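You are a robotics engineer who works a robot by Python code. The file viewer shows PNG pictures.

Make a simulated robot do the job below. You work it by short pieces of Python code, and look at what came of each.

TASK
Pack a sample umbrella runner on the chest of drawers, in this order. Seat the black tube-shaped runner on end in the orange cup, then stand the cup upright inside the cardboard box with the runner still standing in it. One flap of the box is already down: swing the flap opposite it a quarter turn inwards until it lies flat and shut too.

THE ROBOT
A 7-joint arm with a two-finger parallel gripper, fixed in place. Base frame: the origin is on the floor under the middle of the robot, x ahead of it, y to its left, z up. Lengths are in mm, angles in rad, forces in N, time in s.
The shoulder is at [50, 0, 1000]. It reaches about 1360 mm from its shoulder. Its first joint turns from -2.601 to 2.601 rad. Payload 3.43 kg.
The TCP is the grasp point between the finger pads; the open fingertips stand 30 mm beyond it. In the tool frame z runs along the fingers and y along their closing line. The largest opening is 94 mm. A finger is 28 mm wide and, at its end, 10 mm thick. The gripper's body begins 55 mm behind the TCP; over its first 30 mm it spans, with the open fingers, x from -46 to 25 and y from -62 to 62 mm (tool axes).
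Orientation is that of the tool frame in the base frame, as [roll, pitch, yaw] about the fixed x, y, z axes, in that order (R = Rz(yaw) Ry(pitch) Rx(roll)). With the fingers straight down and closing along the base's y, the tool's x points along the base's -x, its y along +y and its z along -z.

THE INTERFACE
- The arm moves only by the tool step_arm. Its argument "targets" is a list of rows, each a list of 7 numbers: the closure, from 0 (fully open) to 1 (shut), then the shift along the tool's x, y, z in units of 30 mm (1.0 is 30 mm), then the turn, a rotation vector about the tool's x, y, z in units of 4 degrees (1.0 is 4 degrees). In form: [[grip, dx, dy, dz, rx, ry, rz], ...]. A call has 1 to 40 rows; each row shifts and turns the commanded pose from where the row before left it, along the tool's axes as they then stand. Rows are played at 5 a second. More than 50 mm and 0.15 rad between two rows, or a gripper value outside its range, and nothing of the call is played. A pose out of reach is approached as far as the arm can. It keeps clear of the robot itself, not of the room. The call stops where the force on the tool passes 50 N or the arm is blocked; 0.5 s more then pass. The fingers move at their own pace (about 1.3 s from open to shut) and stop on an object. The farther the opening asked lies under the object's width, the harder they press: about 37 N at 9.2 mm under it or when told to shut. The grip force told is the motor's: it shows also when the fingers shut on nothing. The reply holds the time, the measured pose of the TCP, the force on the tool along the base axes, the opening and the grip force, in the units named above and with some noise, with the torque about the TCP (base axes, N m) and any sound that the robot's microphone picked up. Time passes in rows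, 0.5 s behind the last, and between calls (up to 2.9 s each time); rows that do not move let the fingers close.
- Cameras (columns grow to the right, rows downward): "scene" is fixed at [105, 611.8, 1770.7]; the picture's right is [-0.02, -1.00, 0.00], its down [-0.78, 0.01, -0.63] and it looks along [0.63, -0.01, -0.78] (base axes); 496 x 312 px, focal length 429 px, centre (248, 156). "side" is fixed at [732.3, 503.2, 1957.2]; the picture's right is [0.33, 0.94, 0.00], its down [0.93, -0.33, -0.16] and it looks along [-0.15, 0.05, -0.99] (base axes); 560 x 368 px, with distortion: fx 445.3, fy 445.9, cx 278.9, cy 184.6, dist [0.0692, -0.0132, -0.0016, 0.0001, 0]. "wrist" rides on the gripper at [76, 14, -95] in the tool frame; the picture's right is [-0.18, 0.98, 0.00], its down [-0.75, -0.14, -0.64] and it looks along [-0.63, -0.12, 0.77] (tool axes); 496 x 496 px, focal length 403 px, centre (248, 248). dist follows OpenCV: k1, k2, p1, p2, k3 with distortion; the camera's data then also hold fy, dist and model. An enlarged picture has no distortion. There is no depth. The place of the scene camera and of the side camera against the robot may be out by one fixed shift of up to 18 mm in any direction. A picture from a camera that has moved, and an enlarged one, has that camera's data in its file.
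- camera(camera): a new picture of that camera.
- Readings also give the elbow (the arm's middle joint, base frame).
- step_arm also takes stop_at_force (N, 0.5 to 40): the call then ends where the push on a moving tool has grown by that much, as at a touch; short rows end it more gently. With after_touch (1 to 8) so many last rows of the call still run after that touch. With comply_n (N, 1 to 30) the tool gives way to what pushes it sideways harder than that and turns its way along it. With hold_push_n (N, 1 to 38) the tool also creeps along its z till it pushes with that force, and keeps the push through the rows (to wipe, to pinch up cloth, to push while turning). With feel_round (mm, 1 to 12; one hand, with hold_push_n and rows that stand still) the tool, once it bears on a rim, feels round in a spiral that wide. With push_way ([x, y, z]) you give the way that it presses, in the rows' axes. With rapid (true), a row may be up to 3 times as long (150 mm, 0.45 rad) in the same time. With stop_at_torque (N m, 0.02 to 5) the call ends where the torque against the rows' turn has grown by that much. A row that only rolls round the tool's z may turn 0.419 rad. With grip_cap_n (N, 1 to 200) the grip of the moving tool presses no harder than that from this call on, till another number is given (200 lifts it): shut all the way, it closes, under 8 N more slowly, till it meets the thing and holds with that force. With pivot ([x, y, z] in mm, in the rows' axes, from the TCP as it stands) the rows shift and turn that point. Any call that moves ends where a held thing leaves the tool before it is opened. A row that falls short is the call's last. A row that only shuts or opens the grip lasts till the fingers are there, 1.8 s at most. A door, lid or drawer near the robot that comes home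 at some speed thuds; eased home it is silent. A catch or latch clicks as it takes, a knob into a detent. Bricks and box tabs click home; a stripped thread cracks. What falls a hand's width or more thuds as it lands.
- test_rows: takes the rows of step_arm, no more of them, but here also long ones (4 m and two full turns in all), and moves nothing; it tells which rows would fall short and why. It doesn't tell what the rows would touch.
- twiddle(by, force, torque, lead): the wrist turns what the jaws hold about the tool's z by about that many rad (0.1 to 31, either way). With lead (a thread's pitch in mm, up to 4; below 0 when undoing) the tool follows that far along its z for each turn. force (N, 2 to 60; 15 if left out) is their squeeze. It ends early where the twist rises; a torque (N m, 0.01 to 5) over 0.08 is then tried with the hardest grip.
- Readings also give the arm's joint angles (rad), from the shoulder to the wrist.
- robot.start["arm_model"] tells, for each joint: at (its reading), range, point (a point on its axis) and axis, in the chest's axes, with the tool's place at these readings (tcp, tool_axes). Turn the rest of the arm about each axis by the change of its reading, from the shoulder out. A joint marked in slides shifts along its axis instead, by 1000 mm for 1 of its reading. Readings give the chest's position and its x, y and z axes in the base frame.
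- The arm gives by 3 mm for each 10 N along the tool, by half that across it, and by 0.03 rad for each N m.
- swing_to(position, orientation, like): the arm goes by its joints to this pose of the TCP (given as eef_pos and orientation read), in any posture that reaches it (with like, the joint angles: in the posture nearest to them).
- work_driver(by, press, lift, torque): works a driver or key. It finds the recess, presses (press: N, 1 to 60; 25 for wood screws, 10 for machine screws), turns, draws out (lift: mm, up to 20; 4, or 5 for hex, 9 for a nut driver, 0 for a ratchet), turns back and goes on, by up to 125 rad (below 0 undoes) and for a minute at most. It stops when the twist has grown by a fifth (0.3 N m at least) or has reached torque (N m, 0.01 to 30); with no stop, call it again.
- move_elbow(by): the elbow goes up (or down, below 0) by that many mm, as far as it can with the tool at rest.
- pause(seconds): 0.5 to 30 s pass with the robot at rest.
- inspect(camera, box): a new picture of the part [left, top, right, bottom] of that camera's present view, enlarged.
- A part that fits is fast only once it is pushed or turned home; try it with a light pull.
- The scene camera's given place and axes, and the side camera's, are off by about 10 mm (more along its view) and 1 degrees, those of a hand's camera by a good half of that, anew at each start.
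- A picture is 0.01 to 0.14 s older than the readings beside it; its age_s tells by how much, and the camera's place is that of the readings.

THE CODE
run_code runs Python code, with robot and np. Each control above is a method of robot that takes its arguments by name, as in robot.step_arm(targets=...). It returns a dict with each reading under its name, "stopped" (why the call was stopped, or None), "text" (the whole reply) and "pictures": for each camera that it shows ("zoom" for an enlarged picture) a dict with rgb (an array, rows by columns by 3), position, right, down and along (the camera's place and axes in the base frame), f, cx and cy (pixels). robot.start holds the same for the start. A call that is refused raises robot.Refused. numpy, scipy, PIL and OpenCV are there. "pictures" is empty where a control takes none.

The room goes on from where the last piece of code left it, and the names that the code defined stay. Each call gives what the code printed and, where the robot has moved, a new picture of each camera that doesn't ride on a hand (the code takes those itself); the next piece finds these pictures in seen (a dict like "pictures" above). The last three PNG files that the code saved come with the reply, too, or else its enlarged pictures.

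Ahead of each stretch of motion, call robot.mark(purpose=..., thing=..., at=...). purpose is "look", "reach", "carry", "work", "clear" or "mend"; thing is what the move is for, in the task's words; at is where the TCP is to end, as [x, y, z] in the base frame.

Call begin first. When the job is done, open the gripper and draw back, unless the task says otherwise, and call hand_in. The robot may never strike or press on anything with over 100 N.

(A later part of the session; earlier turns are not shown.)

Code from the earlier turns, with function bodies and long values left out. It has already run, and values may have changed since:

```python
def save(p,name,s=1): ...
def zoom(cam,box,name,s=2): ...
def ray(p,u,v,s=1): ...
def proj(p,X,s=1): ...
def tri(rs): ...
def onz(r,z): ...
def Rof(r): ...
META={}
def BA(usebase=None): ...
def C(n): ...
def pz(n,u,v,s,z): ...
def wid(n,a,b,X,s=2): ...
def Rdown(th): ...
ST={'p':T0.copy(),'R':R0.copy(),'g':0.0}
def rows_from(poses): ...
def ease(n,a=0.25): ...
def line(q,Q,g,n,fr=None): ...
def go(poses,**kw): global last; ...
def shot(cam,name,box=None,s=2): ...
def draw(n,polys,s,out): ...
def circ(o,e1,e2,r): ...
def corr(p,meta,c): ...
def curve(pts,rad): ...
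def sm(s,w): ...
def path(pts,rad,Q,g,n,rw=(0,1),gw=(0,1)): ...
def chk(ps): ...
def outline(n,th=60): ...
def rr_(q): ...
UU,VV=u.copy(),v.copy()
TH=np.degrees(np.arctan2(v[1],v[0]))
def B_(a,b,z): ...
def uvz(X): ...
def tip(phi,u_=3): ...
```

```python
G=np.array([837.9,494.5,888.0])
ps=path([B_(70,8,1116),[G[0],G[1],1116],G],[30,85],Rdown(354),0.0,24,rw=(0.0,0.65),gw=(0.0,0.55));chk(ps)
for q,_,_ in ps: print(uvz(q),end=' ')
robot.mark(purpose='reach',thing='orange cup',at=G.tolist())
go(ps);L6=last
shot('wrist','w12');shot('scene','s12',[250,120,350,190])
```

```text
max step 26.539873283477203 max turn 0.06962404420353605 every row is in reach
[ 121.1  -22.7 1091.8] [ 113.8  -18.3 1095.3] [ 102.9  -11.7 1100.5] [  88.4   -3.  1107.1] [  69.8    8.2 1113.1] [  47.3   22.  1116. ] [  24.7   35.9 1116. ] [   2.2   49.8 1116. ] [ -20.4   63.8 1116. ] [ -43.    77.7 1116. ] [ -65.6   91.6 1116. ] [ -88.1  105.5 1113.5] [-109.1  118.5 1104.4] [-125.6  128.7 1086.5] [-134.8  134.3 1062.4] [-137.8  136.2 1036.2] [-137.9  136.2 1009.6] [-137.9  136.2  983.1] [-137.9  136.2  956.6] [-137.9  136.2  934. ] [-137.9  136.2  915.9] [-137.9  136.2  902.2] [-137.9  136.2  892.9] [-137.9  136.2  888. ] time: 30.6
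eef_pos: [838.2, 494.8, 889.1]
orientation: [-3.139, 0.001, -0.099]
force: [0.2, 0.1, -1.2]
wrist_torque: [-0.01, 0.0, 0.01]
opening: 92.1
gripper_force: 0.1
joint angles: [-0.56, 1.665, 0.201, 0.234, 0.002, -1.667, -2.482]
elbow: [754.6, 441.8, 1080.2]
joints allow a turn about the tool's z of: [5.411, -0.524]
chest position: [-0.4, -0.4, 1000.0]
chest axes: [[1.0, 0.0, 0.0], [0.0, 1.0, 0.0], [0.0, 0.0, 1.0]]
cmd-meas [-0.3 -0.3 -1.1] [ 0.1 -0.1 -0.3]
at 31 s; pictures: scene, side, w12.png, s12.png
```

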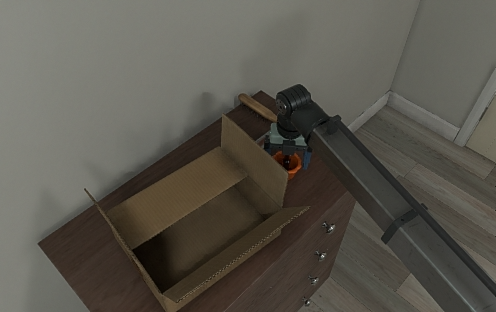

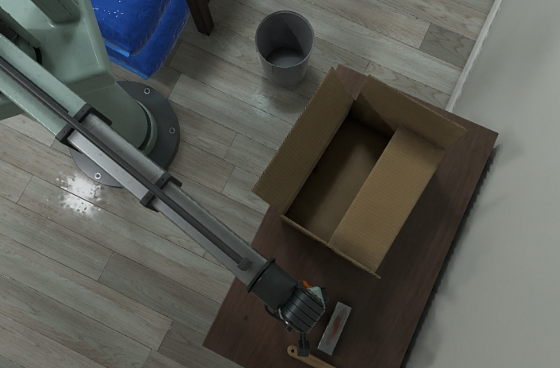

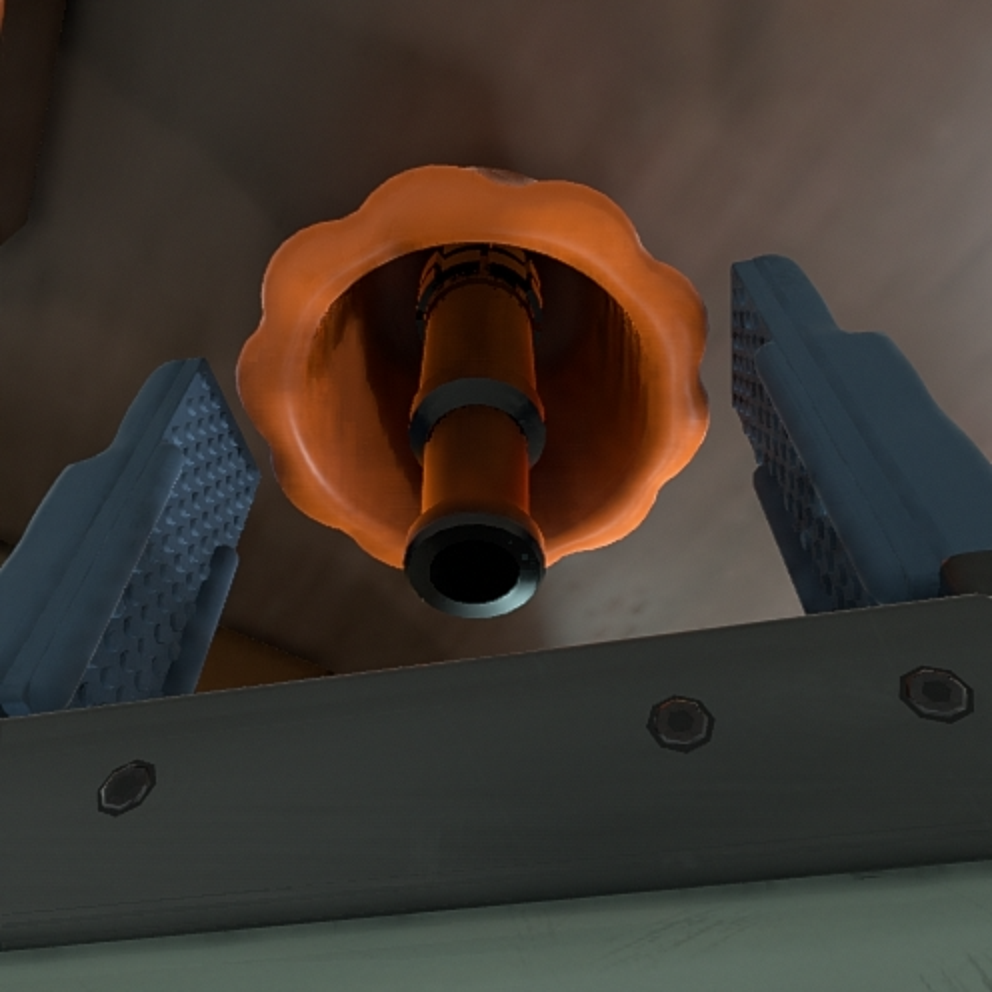

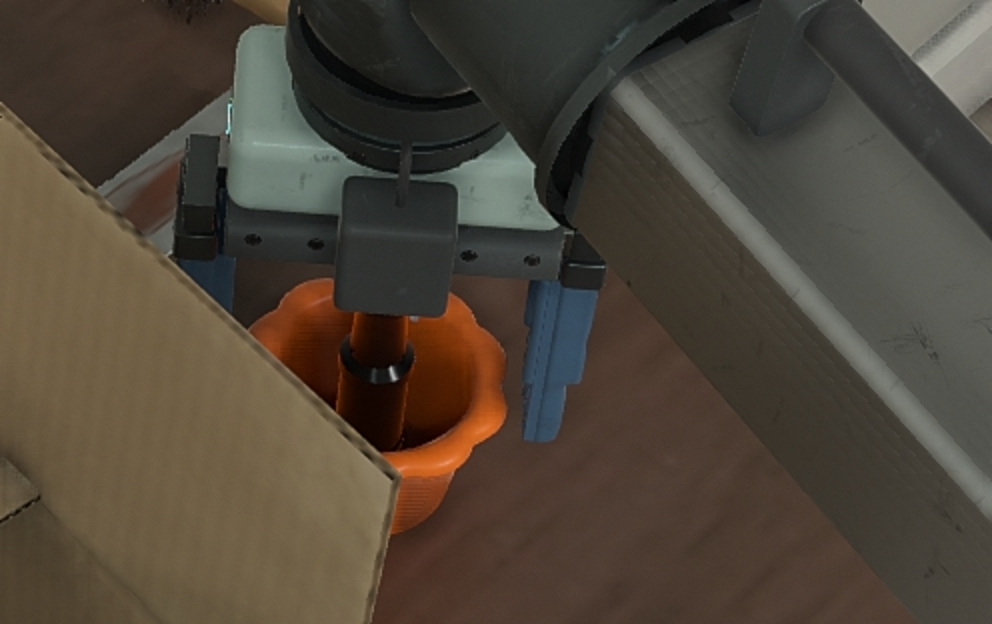

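```python
go([(ST['p'],ST['R'],1.0)],grip_cap_n=15)
shot('wrist','w13')
```

```text
time: 31.8
eef_pos: [838.2, 494.7, 889.2]
orientation: [-3.141, 0.001, -0.106]
force: [0.0, -0.1, 0.1]
mean force: [-0.11, -0.11, 0.05]
wrist_torque: [0.0, 0.0, 0.03]
opening: 82.8
gripper_force: 14.0
joint angles: [-0.56, 1.665, 0.201, 0.234, 0.002, -1.667, -2.477]
elbow: [754.6, 441.8, 1080.2]
joints allow a turn about the tool's z of: [5.411, -0.524]
chest position: [-0.4, -0.4, 1000.0]
chest axes: [[1.0, 0.0, 0.0], [0.0, 1.0, 0.0], [0.0, 0.0, 1.0]]
cmd-meas [-0.3 -0.2 -1.2] [ 0.  -0.1  0.1]
at 32 s; pictures: scene, side, w13.png
```

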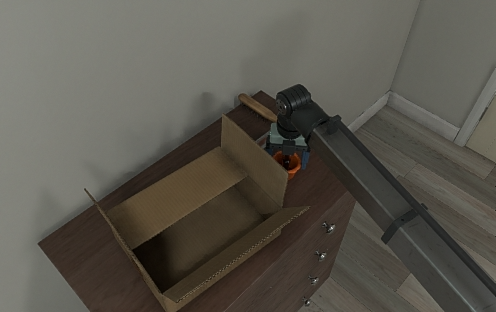

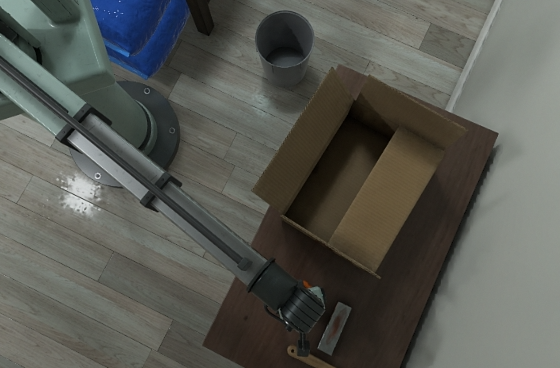

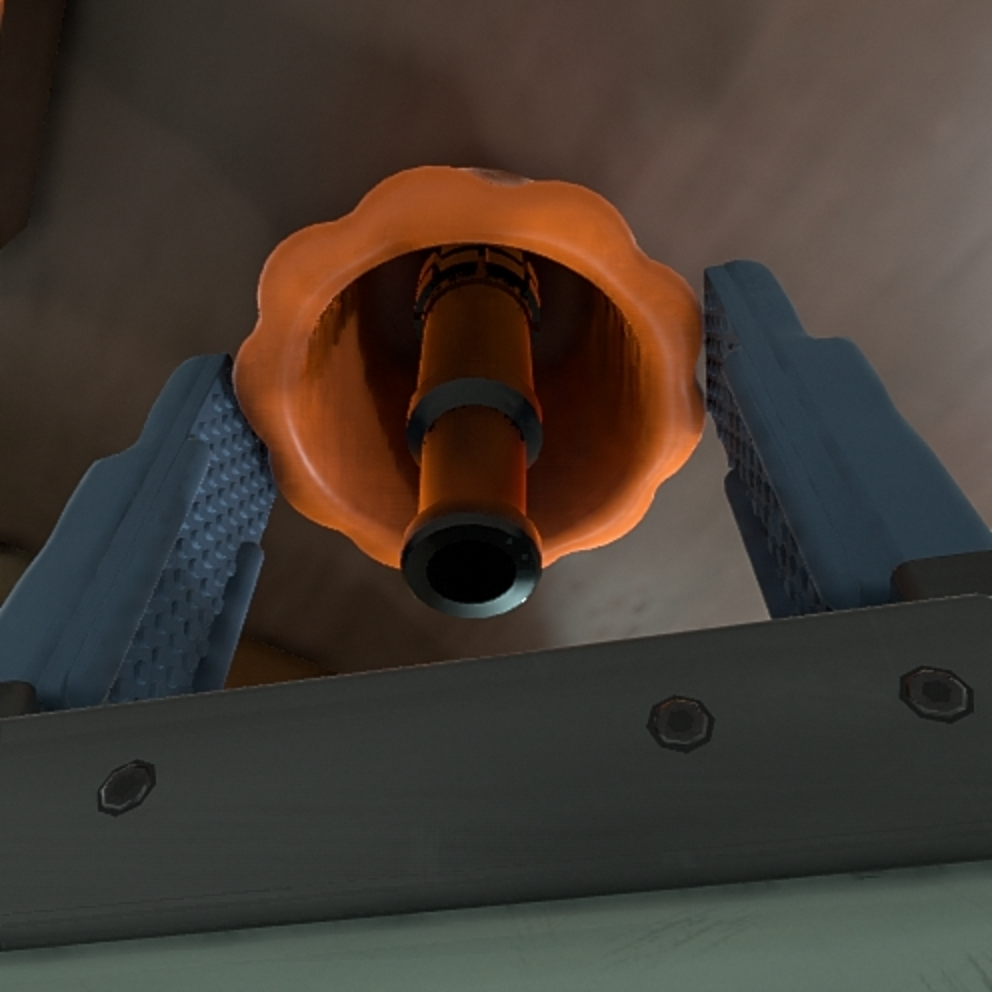

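```python
robot.mark(purpose='carry',thing='orange cup with the runner standing in it',at=B_(160,60,892).tolist())
go(line(G+[0,0,30],ST['R'],1.0,5))
shot('wrist','w14');shot('scene','s13',[250,120,350,190])
```

```text
time: 33.3
eef_pos: [838.5, 492.2, 919.2]
orientation: [3.141, 0.001, -0.108]
force: [1.1, -1.1, -0.4]
wrist_torque: [0.03, 0.02, 0.0]
opening: 82.8
gripper_force: 13.3
joint angles: [-0.559, 1.698, 0.202, 0.236, 0.002, -1.698, -2.477]
elbow: [754.8, 440.6, 1104.2]
joints allow a turn about the tool's z of: [5.411, -0.524]
chest position: [-0.4, -0.4, 1000.0]
chest axes: [[1.0, 0.0, 0.0], [0.0, 1.0, 0.0], [0.0, 0.0, 1.0]]
cmd-meas [-0.6  2.3 -1.2] [-0.  -0.1  0.2]
at 33 s; pictures: scene, side, w14.png, s13.png
```

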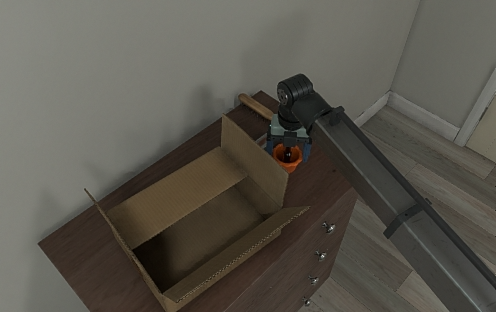

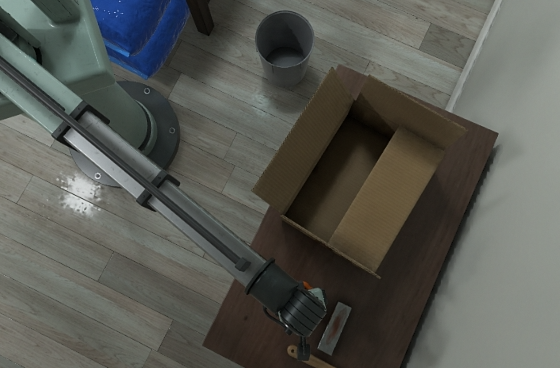

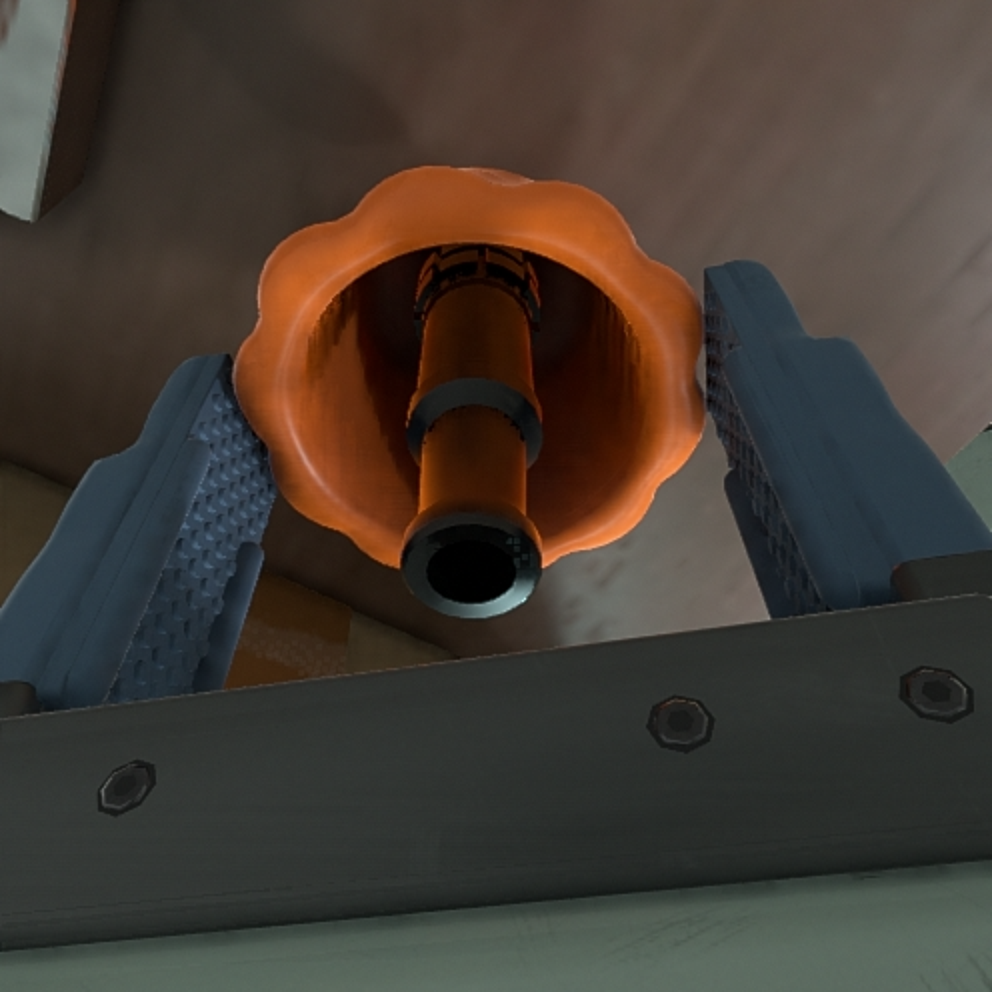

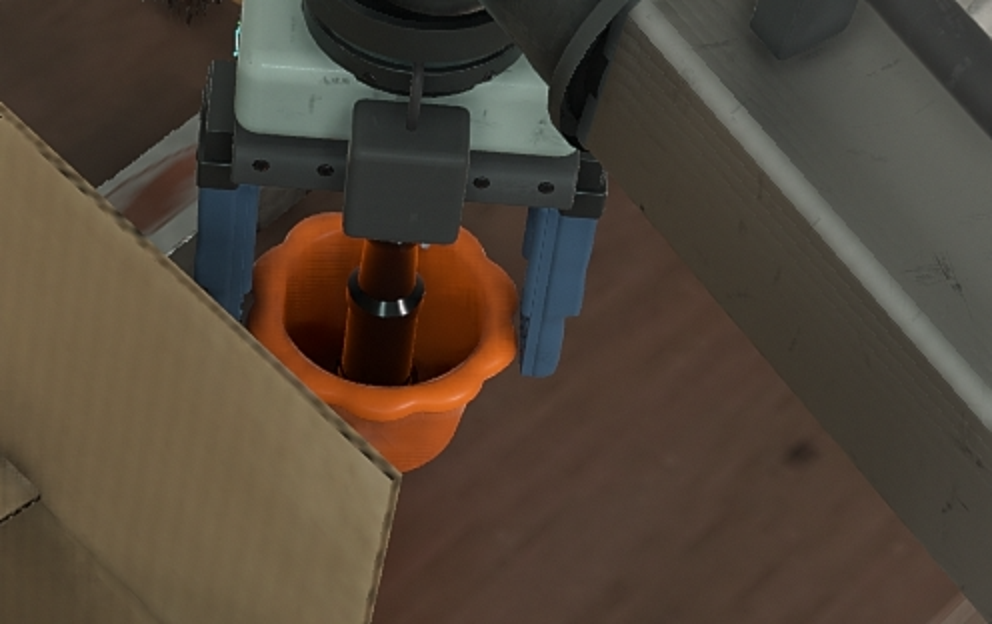

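```python
ps=path([[G[0],G[1],1150],B_(160,61,1150),B_(160,61,1022)],[85,110],Rdown(TH-1),1.0,36,rw=(0.2,0.92));chk(ps)
for q,_,_ in ps[10:26]: print(uvz(q),end=' ')
go(ps);L7=last
shot('wrist','w15');META['w15']=('wrist',ST['R'],(ST['p']+last['eef_pos'])/2)
shot('scene','s14',[70,100,310,312]);shot('side','d10',[200,60,530,290],2.5)
draw('w15',[([B_(0,123.9,934),B_(324,118.6,934)],'cyan'),([B_(0,0,933),B_(324,-2,933)],'cyan'),([B_(0,0,822),B_(324,-2,822)],'yellow')],2,'w15.png')
```

```text
max step 20.67935254439477 max turn 0.045160469748158974 every row is in reach
[-137.8  136.2 1070.1] [-135.6  135.7 1090.6] [-129.6  134.1 1110.3] [-118.5  131.3 1127.4] [-102.6  127.3 1139.8] [ -83.8  122.6 1146.9] [ -64.   117.6 1149.7] [ -43.9  112.5 1150. ] [ -23.9  107.4 1150. ] [  -3.8  102.4 1150. ] [  16.2   97.3 1150. ] [  36.3   92.2 1150. ] [  56.3   87.2 1149.9] [  76.3   82.1 1148.5] [  95.9   77.2 1144.4] [ 114.5   72.5 1136.7] time: 40.7
eef_pos: [596.8, 683.4, 1024.1]
orientation: [-3.139, -0.004, 0.642]
force: [-0.3, 0.1, -0.4]
wrist_torque: [0.0, -0.03, -0.05]
opening: 82.8
gripper_force: 13.4
joint angles: [-0.895, 1.822, 0.187, 0.215, 0.002, -1.817, -2.889]
elbow: [534.8, 605.0, 1200.6]
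joints allow a turn about the tool's z of: [5.76, 0.0]
chest position: [-0.4, -0.4, 1000.0]
chest axes: [[1.0, 0.0, 0.0], [0.0, 1.0, 0.0], [0.0, 0.0, 1.0]]
cmd-meas [-1.   0.3 -2.1] [0.1 0.2 0. ]
at 41 s; pictures: scene, side, s14.png, d10.png, w15.png
```

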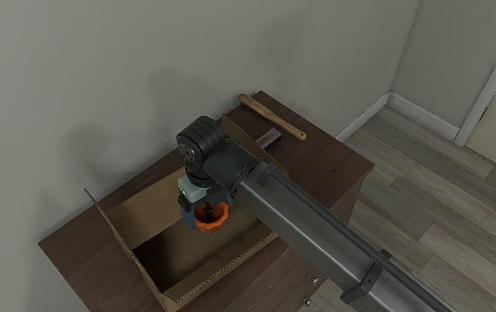

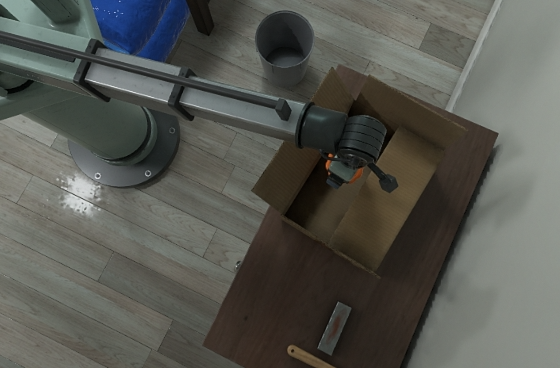

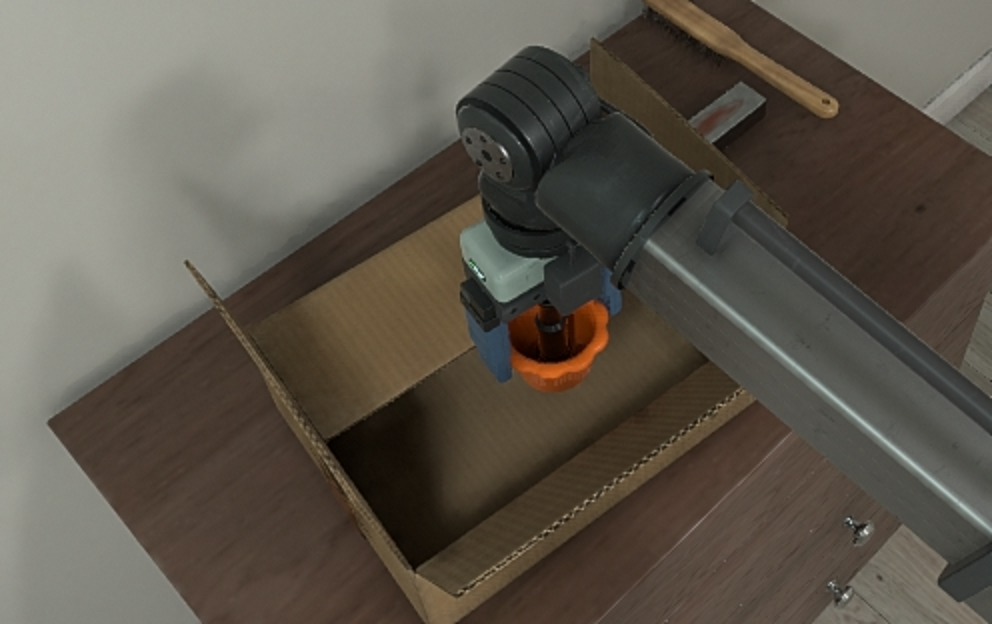

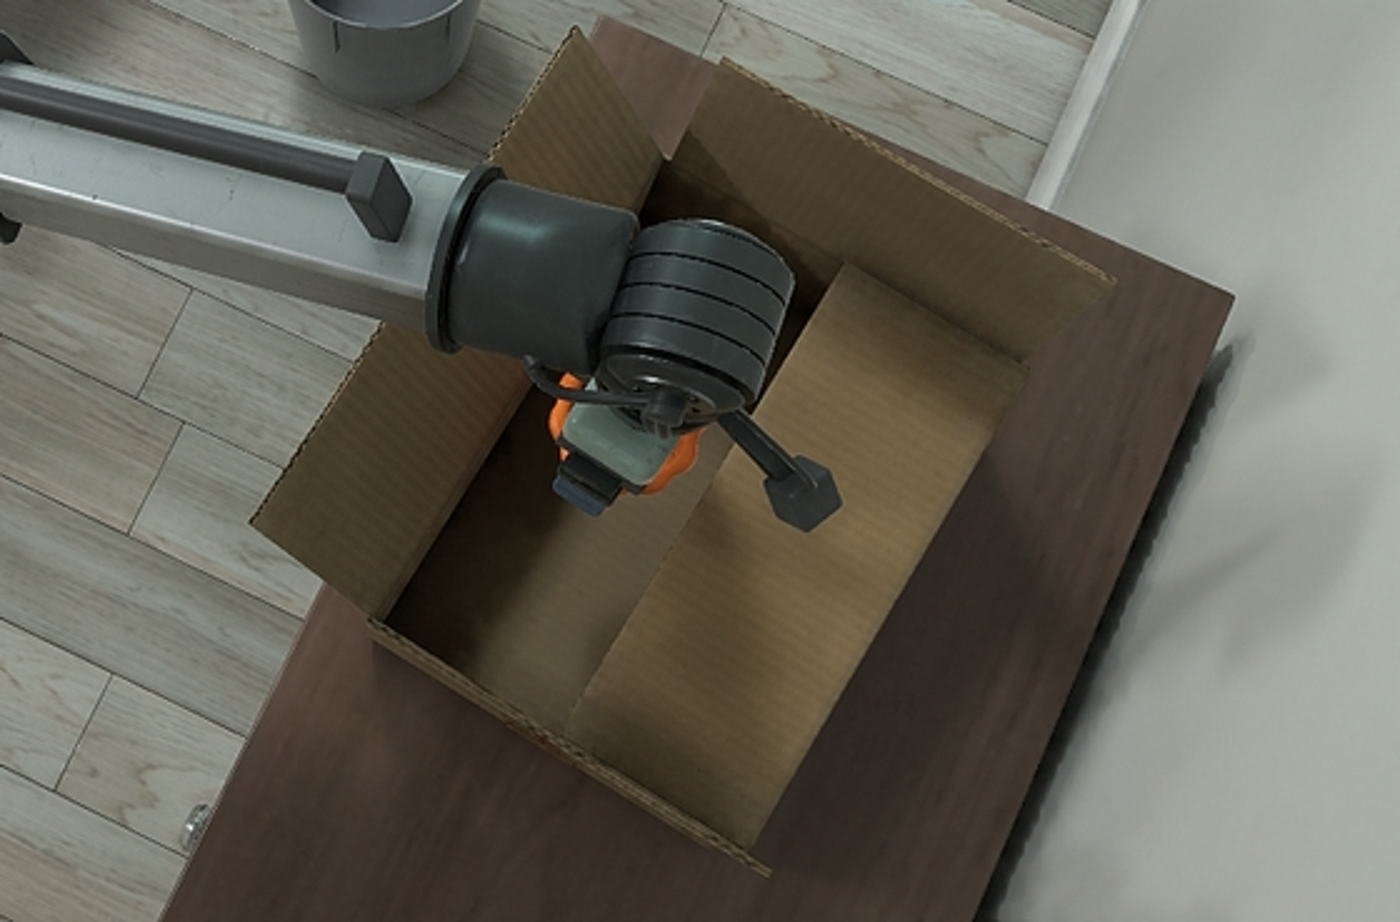

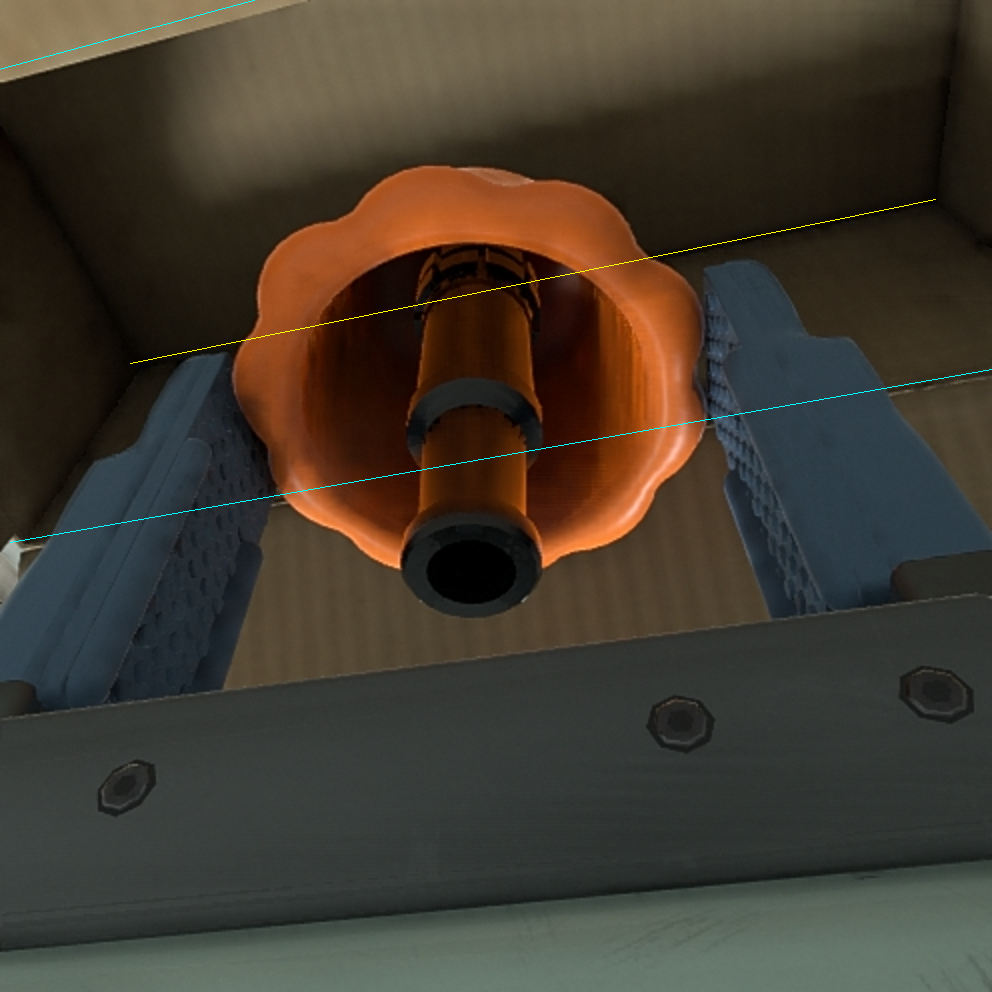

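```python
go(line(B_(160,59,901),ST['R'],1.0,11))
if not last['stopped'] and abs(last['force'][2])<2.5:
    shot('side','d11',[200,60,530,290],2.5)
    p0=ST['p'].copy()
    go([(p0-[0,0,1.2*i],ST['R'],1.0) for i in range(1,13)],stop_at_force=2.5)
L8=last
shot('wrist','w16');shot('scene','s15',[70,100,310,312]);shot('side','d12',[200,60,530,290],2.5)
```

```text
time: 43.2
eef_pos: [594.3, 683.5, 899.8]
orientation: [-3.139, -0.004, 0.642]
force: [-0.2, -0.8, 0.0]
wrist_torque: [0.01, 0.02, 0.01]
opening: 82.8
gripper_force: 13.6
joint angles: [-0.897, 1.686, 0.175, 0.202, 0.002, -1.681, -2.887]
elbow: [532.3, 604.3, 1090.4]
joints allow a turn about the tool's z of: [5.76, 0.0]
chest position: [-0.4, -0.4, 1000.0]
chest axes: [[1.0, 0.0, 0.0], [0.0, 1.0, 0.0], [0.0, 0.0, 1.0]]
cmd-meas [-0.1 -1.1  1.2] [0.1 0.2 0. ]
time: 45.3
eef_pos: [595.3, 683.5, 894.9]
orientation: [-3.139, -0.004, 0.642]
force: [0.7, 0.0, -0.1]
wrist_torque: [0.02, 0.03, -0.01]
opening: 82.8
gripper_force: 13.3
joint angles: [-0.897, 1.679, 0.175, 0.202, 0.002, -1.676, -2.887]
elbow: [533.1, 605.4, 1083.6]
joints allow a turn about the tool's z of: [5.76, 0.0]
chest position: [-0.4, -0.4, 1000.0]
chest axes: [[1.0, 0.0, 0.0], [0.0, 1.0, 0.0], [0.0, 0.0, 1.0]]
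stopped in row 8: the force on the tool changed by as much as was asked; the commanded pose now lies on the row's line, as far along as the tool got
STOPPED stopped in row 8: the force on the tool changed by as much as was asked; the commanded pose now lies on the row's line, as far along as the tool got
cmd-meas [0. 0. 0.] [0. 0. 0.]
at 45 s; pictures: scene, side, w16.png, s15.png, d12.png
```

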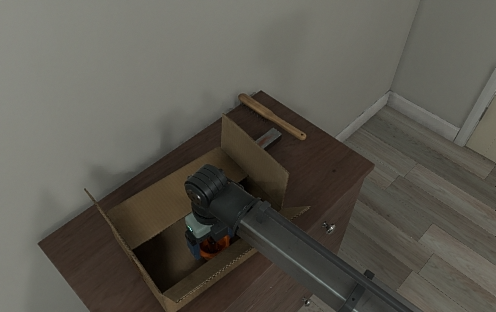

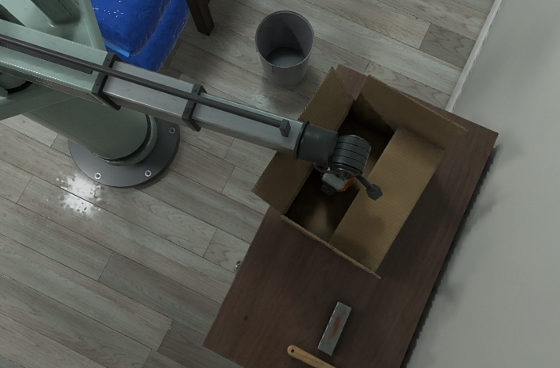

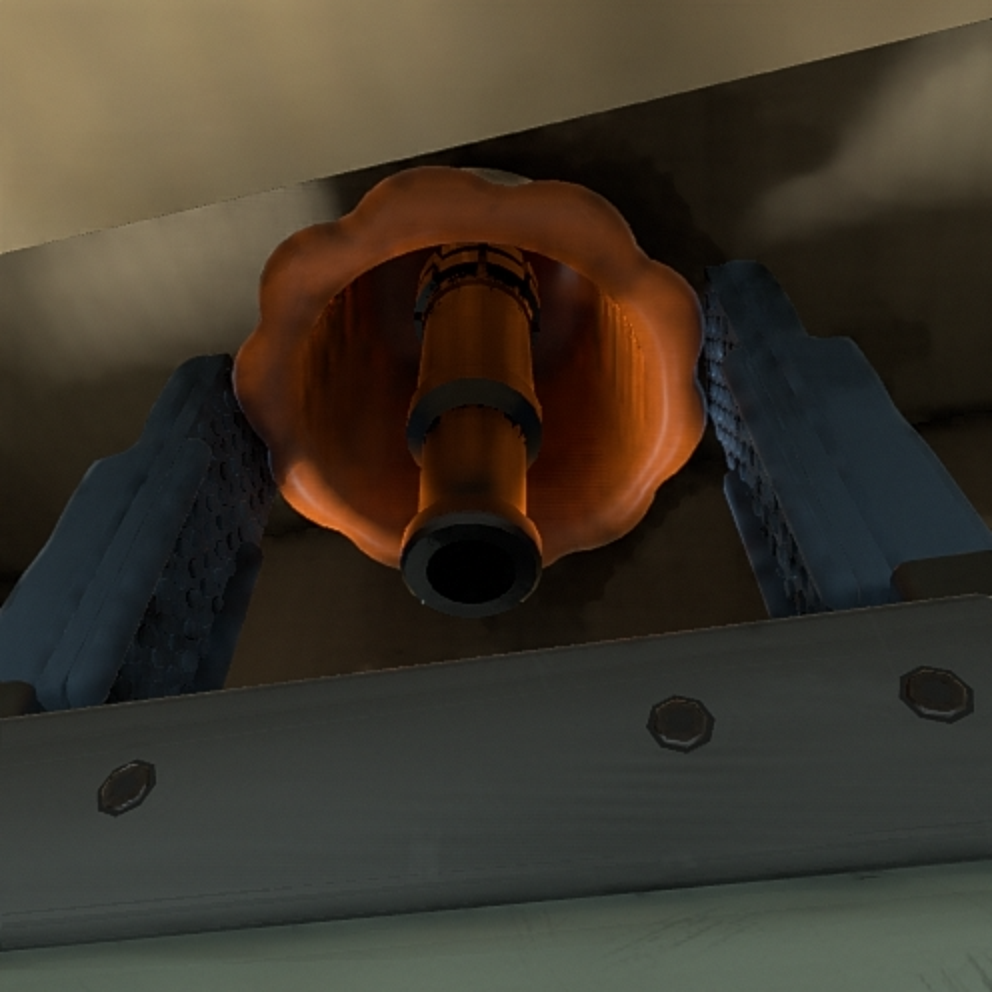

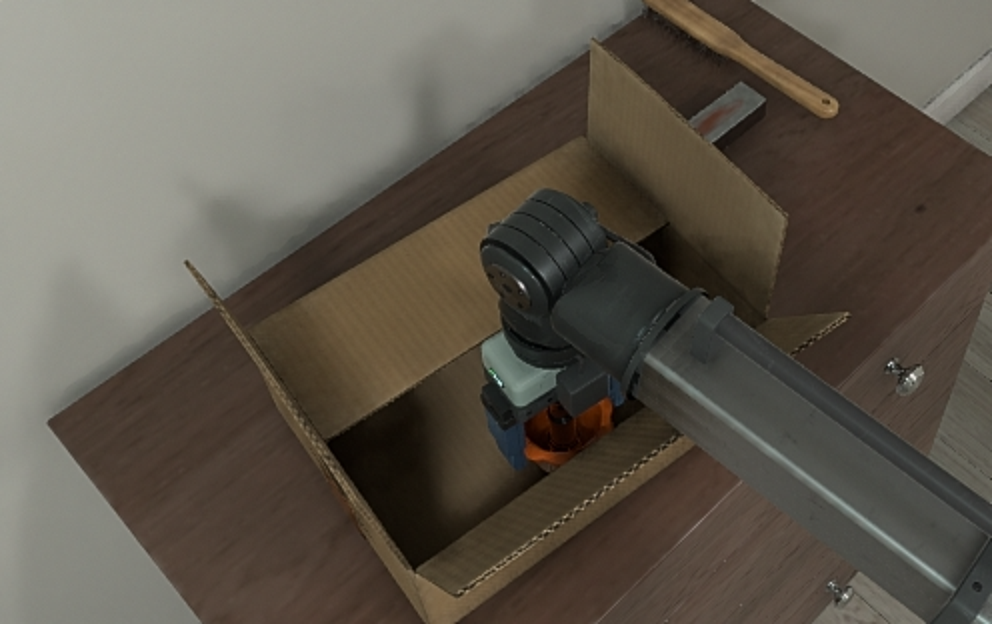

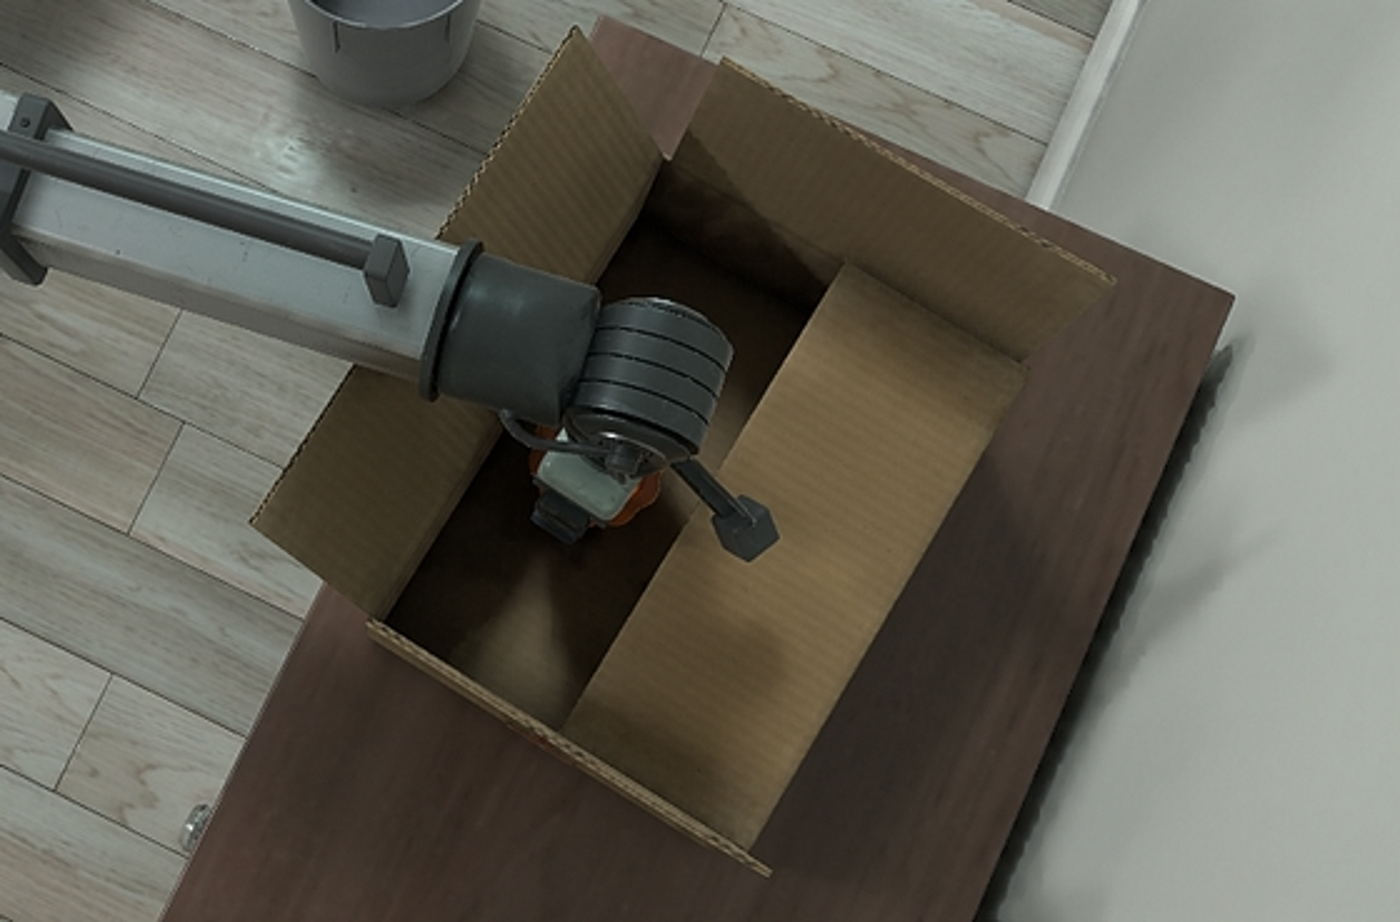

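```python
ST['p']=B_(160,59,893.8);ST['R']=Rdown(TH-1)
META['w16']=('wrist',Rof(L8),(ST['p']+L8['eef_pos'])/2);META['w15']=('wrist',Rof(L7),META['w15'][2])
robot.mark(purpose='clear',thing='orange cup with the runner standing in it',at=B_(160,59,975).tolist())
go([(ST['p'],ST['R'],0.0)])
if last['opening']>90:
    go(line(B_(160,59,975),ST['R'],0.0,7))
L9=last
shot('wrist','w17');META['w17']=('wrist',Rof(last),(ST['p']+last['eef_pos'])/2)
shot('scene','s16',[150,180,280,280])
```

```text
time: 46.1
eef_pos: [595.3, 683.4, 894.8]
orientation: [-3.141, -0.001, 0.643]
force: [-0.4, 0.2, 0.2]
mean force: [0.22, -0.04, 0.03]
wrist_torque: [0.0, -0.04, -0.01]
opening: 93.7
gripper_force: 0.0
joint angles: [-0.897, 1.679, 0.175, 0.202, 0.0, -1.677, -2.887]
elbow: [531.9, 604.7, 1083.6]
joints allow a turn about the tool's z of: [5.76, 0.0]
chest position: [-0.4, -0.4, 1000.0]
chest axes: [[1.0, 0.0, 0.0], [0.0, 1.0, 0.0], [0.0, 0.0, 1.0]]
cmd-meas [-1.1 -1.  -1. ] [ 0.   0.1 -0. ]
time: 48.0
eef_pos: [595.8, 682.3, 975.4]
orientation: [-3.141, -0.001, 0.643]
force: [-0.6, 0.5, 0.3]
wrist_torque: [0.0, 0.0, 0.03]
opening: 93.7
gripper_force: 0.0
joint angles: [-0.897, 1.77, 0.182, 0.209, 0.0, -1.768, -2.889]
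elbow: [535.3, 604.1, 1155.8]
joints allow a turn about the tool's z of: [5.76, 0.0]
chest position: [-0.4, -0.4, 1000.0]
chest axes: [[1.0, 0.0, 0.0], [0.0, 1.0, 0.0], [0.0, 0.0, 1.0]]
cmd-meas [-1.6  0.1 -0.4] [ 0.   0.1 -0. ]
at 48 s; pictures: scene, side, w17.png, s16.png
```

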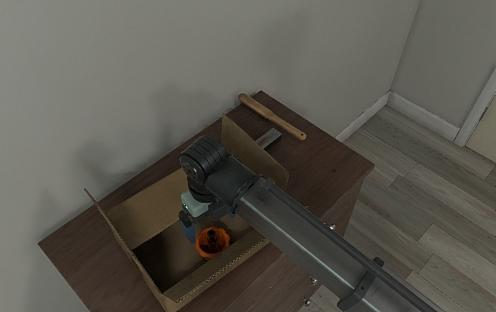

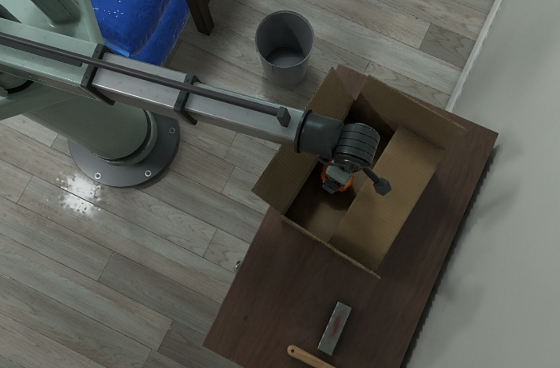

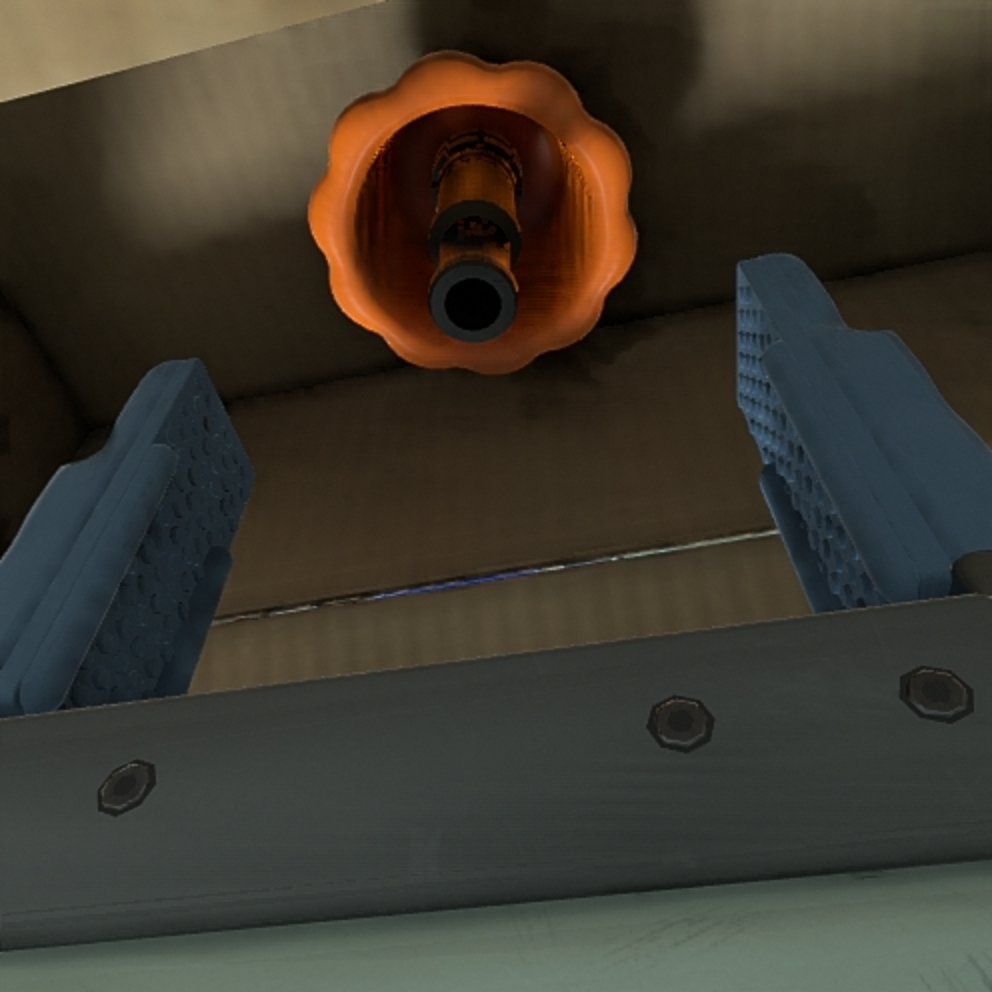

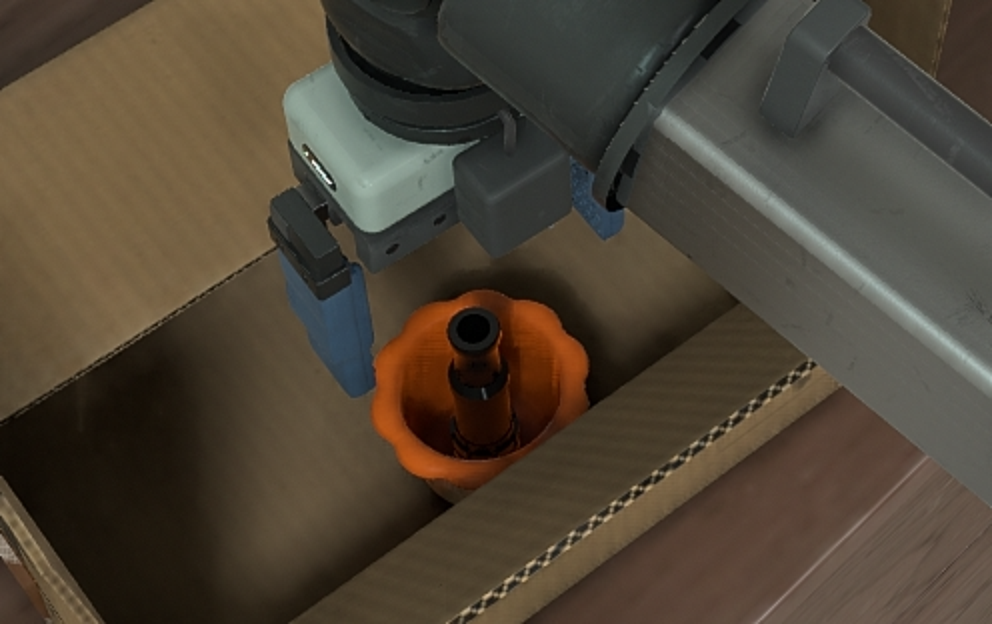

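```python
def lineat(obs,u_):
    A=[];b_=[]
    for n,p1,p2,s in obs:
        o,d1=ray(C(n),*p1,s);_,d2=ray(C(n),*p2,s);nn=np.cross(d1,d2);nn/=np.linalg.norm(nn)
        A.append([nn@VV,nn[2]]);b_.append(nn@(o-B_(u_,0,0)))
    A=np.array(A);x=np.linalg.lstsq(A,b_,rcond=None)[0];return x,A@x-b_
fe=[('w15',(0,82),(308,0),2),('w16',(0,254),(992,19),2),('w17',(0,103),(388,0),2)]
print('far edge',lineat(fe,160),lineat(fe+[('s16',(0,421),(275,248),2)],160))
hg=[('w11',(0,392),(992,202),2),('w15',(25,549),(990,378),2),('w17',(215,622),(778,531),2)]
print('hinge',lineat(hg,160),lineat(hg+[('s2',(415,571),(772,319),2)],160))
print('tip',lineat([('s15',(458,595),(849,314),2),('d12',(251,521),(577,26),2.5)],160))
print('runner top',uvz(tri([ray(C('w17'),473,304,2),ray(C('s16'),474,328,2)])[0]))
ps=path([B_(160,35,1084),B_(160,-106,1084),B_(160,-106,1038)],[75,28],Rdown(TH-0.5),0.0,13);chk(ps)
for q,_,_ in ps: print(uvz(q),end=' ')
robot.mark(purpose='reach',thing='flap opposite the shut one',at=B_(160,-106,1038).tolist())
go(ps)
shot('scene','s17',[70,100,310,312]);shot('side','d13',[200,60,530,290],2.5)
```

```text
far edge (array([119.4, 936.6]), array([ 0.,  0., -0.])) (array([119.6, 938.2]), array([-0.1,  0.2, -0.1,  0. ]))
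hinge (array([ -1.6, 935. ]), array([ 0.1, -0.3,  0.2])) (array([ -1.6, 935.1]), array([ 0.1, -0.3,  0.2,  0. ]))
tip (array([ -74.2, 1033.7]), array([-0.,  0.]))
runner top [160.1  60.2 915.8]
max step 25.769146923630572 max turn 0.0010500313374040557 every row is in reach
[160.   57.6 981.4] [160.   54.5 995.5] [ 160.    49.5 1017.4] [ 160.    40.4 1041.4] [ 160.    25.3 1062.1] [ 160.     4.  1076.5] [ 160.   -20.8 1083.1] [ 160.   -46.5 1084. ] [ 160.   -72.3 1084. ] [ 160.   -97.  1078.8] [ 160.  -105.9 1059. ] [ 160.  -106.  1044.5] [ 160. -106. 1038.] time: 51.1
eef_pos: [465.1, 581.2, 1039.0]
orientation: [-3.142, -0.002, 0.65]
force: [0.6, -0.7, -0.1]
wrist_torque: [-0.01, 0.03, 0.02]
opening: 93.7
gripper_force: 0.1
joint angles: [-0.951, 1.894, 0.113, 0.138, 0.0, -1.89, -2.843]
elbow: [407.8, 504.1, 1206.2]
joints allow a turn about the tool's z of: [5.76, -0.175]
chest position: [-0.4, -0.4, 1000.0]
chest axes: [[1.0, 0.0, 0.0], [0.0, 1.0, 0.0], [0.0, 0.0, 1.0]]
cmd-meas [-1.2  0.1 -1. ] [-0.   0.1  0.1]
at 51 s; pictures: scene, side, s17.png, d13.png
```

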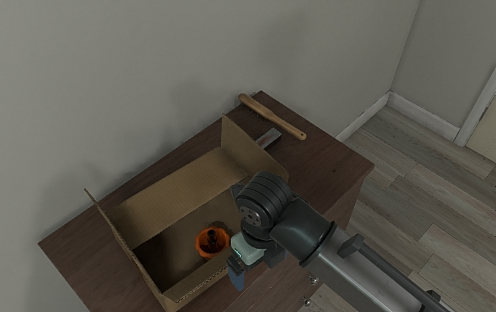

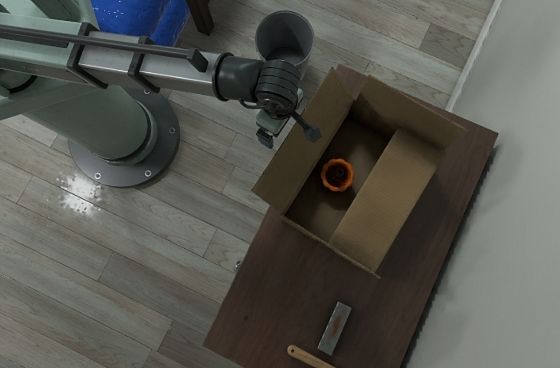

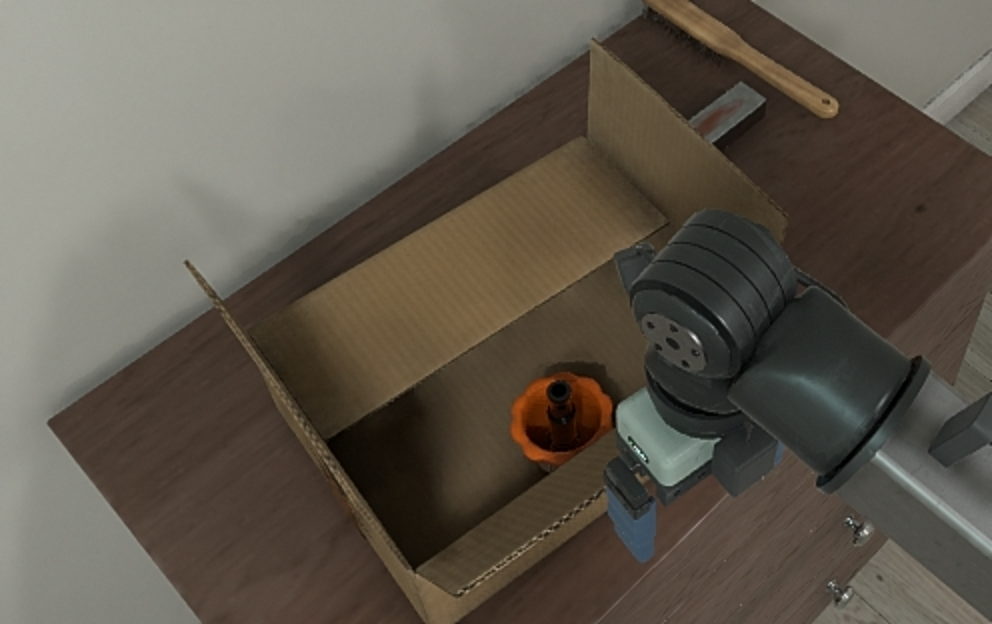

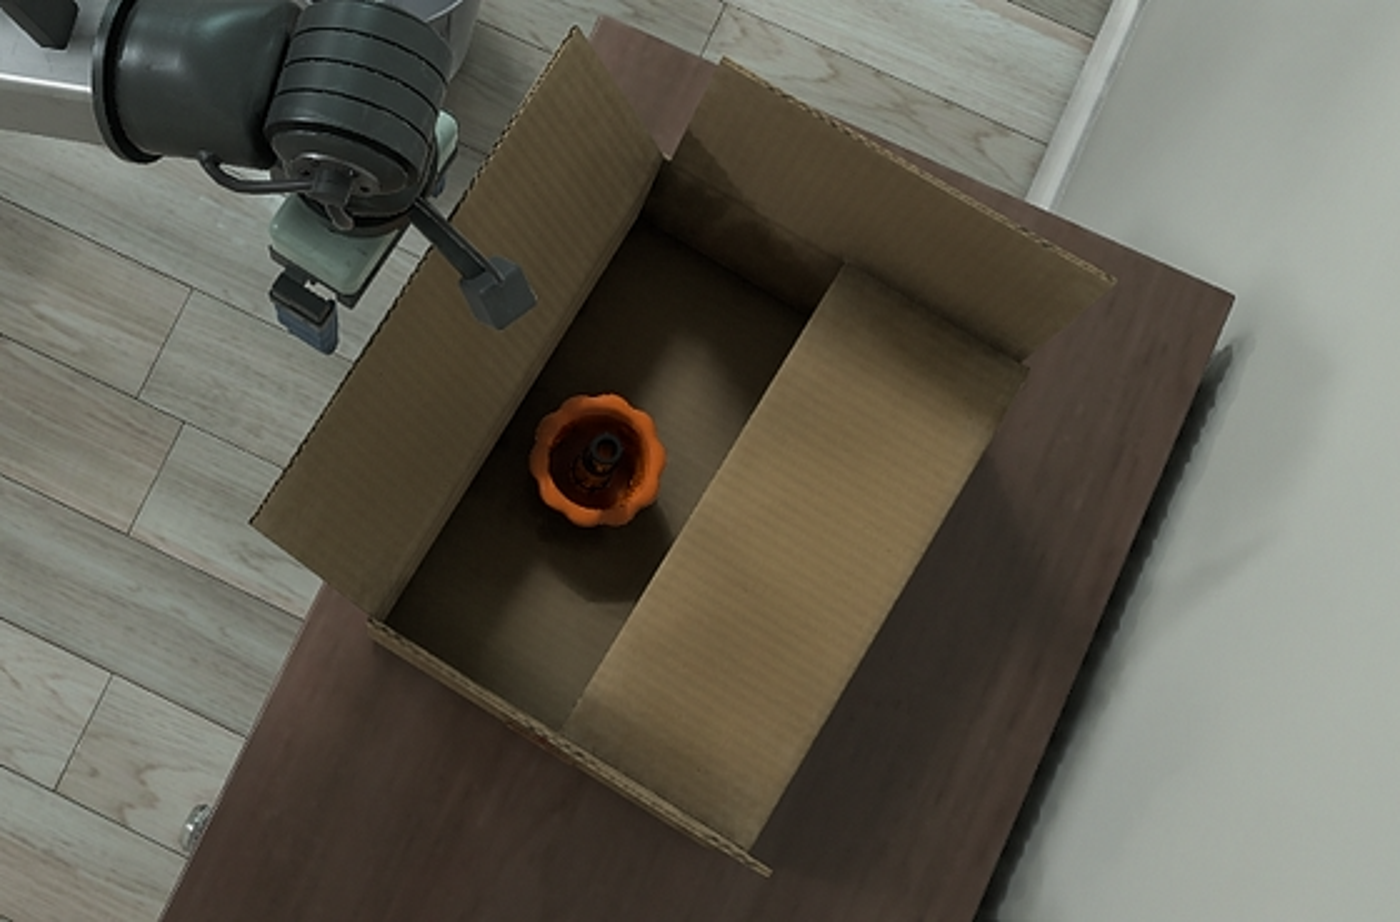

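```python
def arc(ph):
    t=np.radians(ph)
    if ph>=0: return B_(160,-3-121*np.sin(t)-2-14,935.5+121*np.cos(t)-25+30)
    t=-t;return B_(160,-3+96*np.sin(t)-2*np.cos(t)-14,935.5+96*np.cos(t)+2*np.sin(t)+30)
ps=path([arc(x) for x in np.arange(35,-81,-5)],5,ST['R'],0.0,27);chk(ps)
robot.mark(purpose='work',thing='flap opposite the shut one',at=arc(-90).tolist())
go(ps);L10=last
shot('wrist','w18');META['w18']=('wrist',Rof(last),(ST['p']+last['eef_pos'])/2)
shot('scene','s18',[70,100,310,312]);shot('side','d14',[200,60,530,290],2.5)
```

```text
max step 10.459234427242183 max turn 0.0 every row is in reach
time: 56.7
eef_pos: [609.1, 694.0, 986.0]
orientation: [-3.142, -0.002, 0.65]
force: [-0.6, 0.0, 0.4]
wrist_torque: [0.0, 0.01, 0.01]
opening: 93.7
gripper_force: 0.0
joint angles: [-0.894, 1.775, 0.192, 0.216, 0.0, -1.773, -2.901]
elbow: [545.4, 616.2, 1167.3]
joints allow a turn about the tool's z of: [5.76, 0.0]
chest position: [-0.4, -0.4, 1000.0]
chest axes: [[1.0, 0.0, 0.0], [0.0, 1.0, 0.0], [0.0, 0.0, 1.0]]
cmd-meas [-0.5 -0.4 -1.9] [-0.   0.1  0.1]
at 57 s; pictures: scene, side, w18.png, s18.png, d14.png
```

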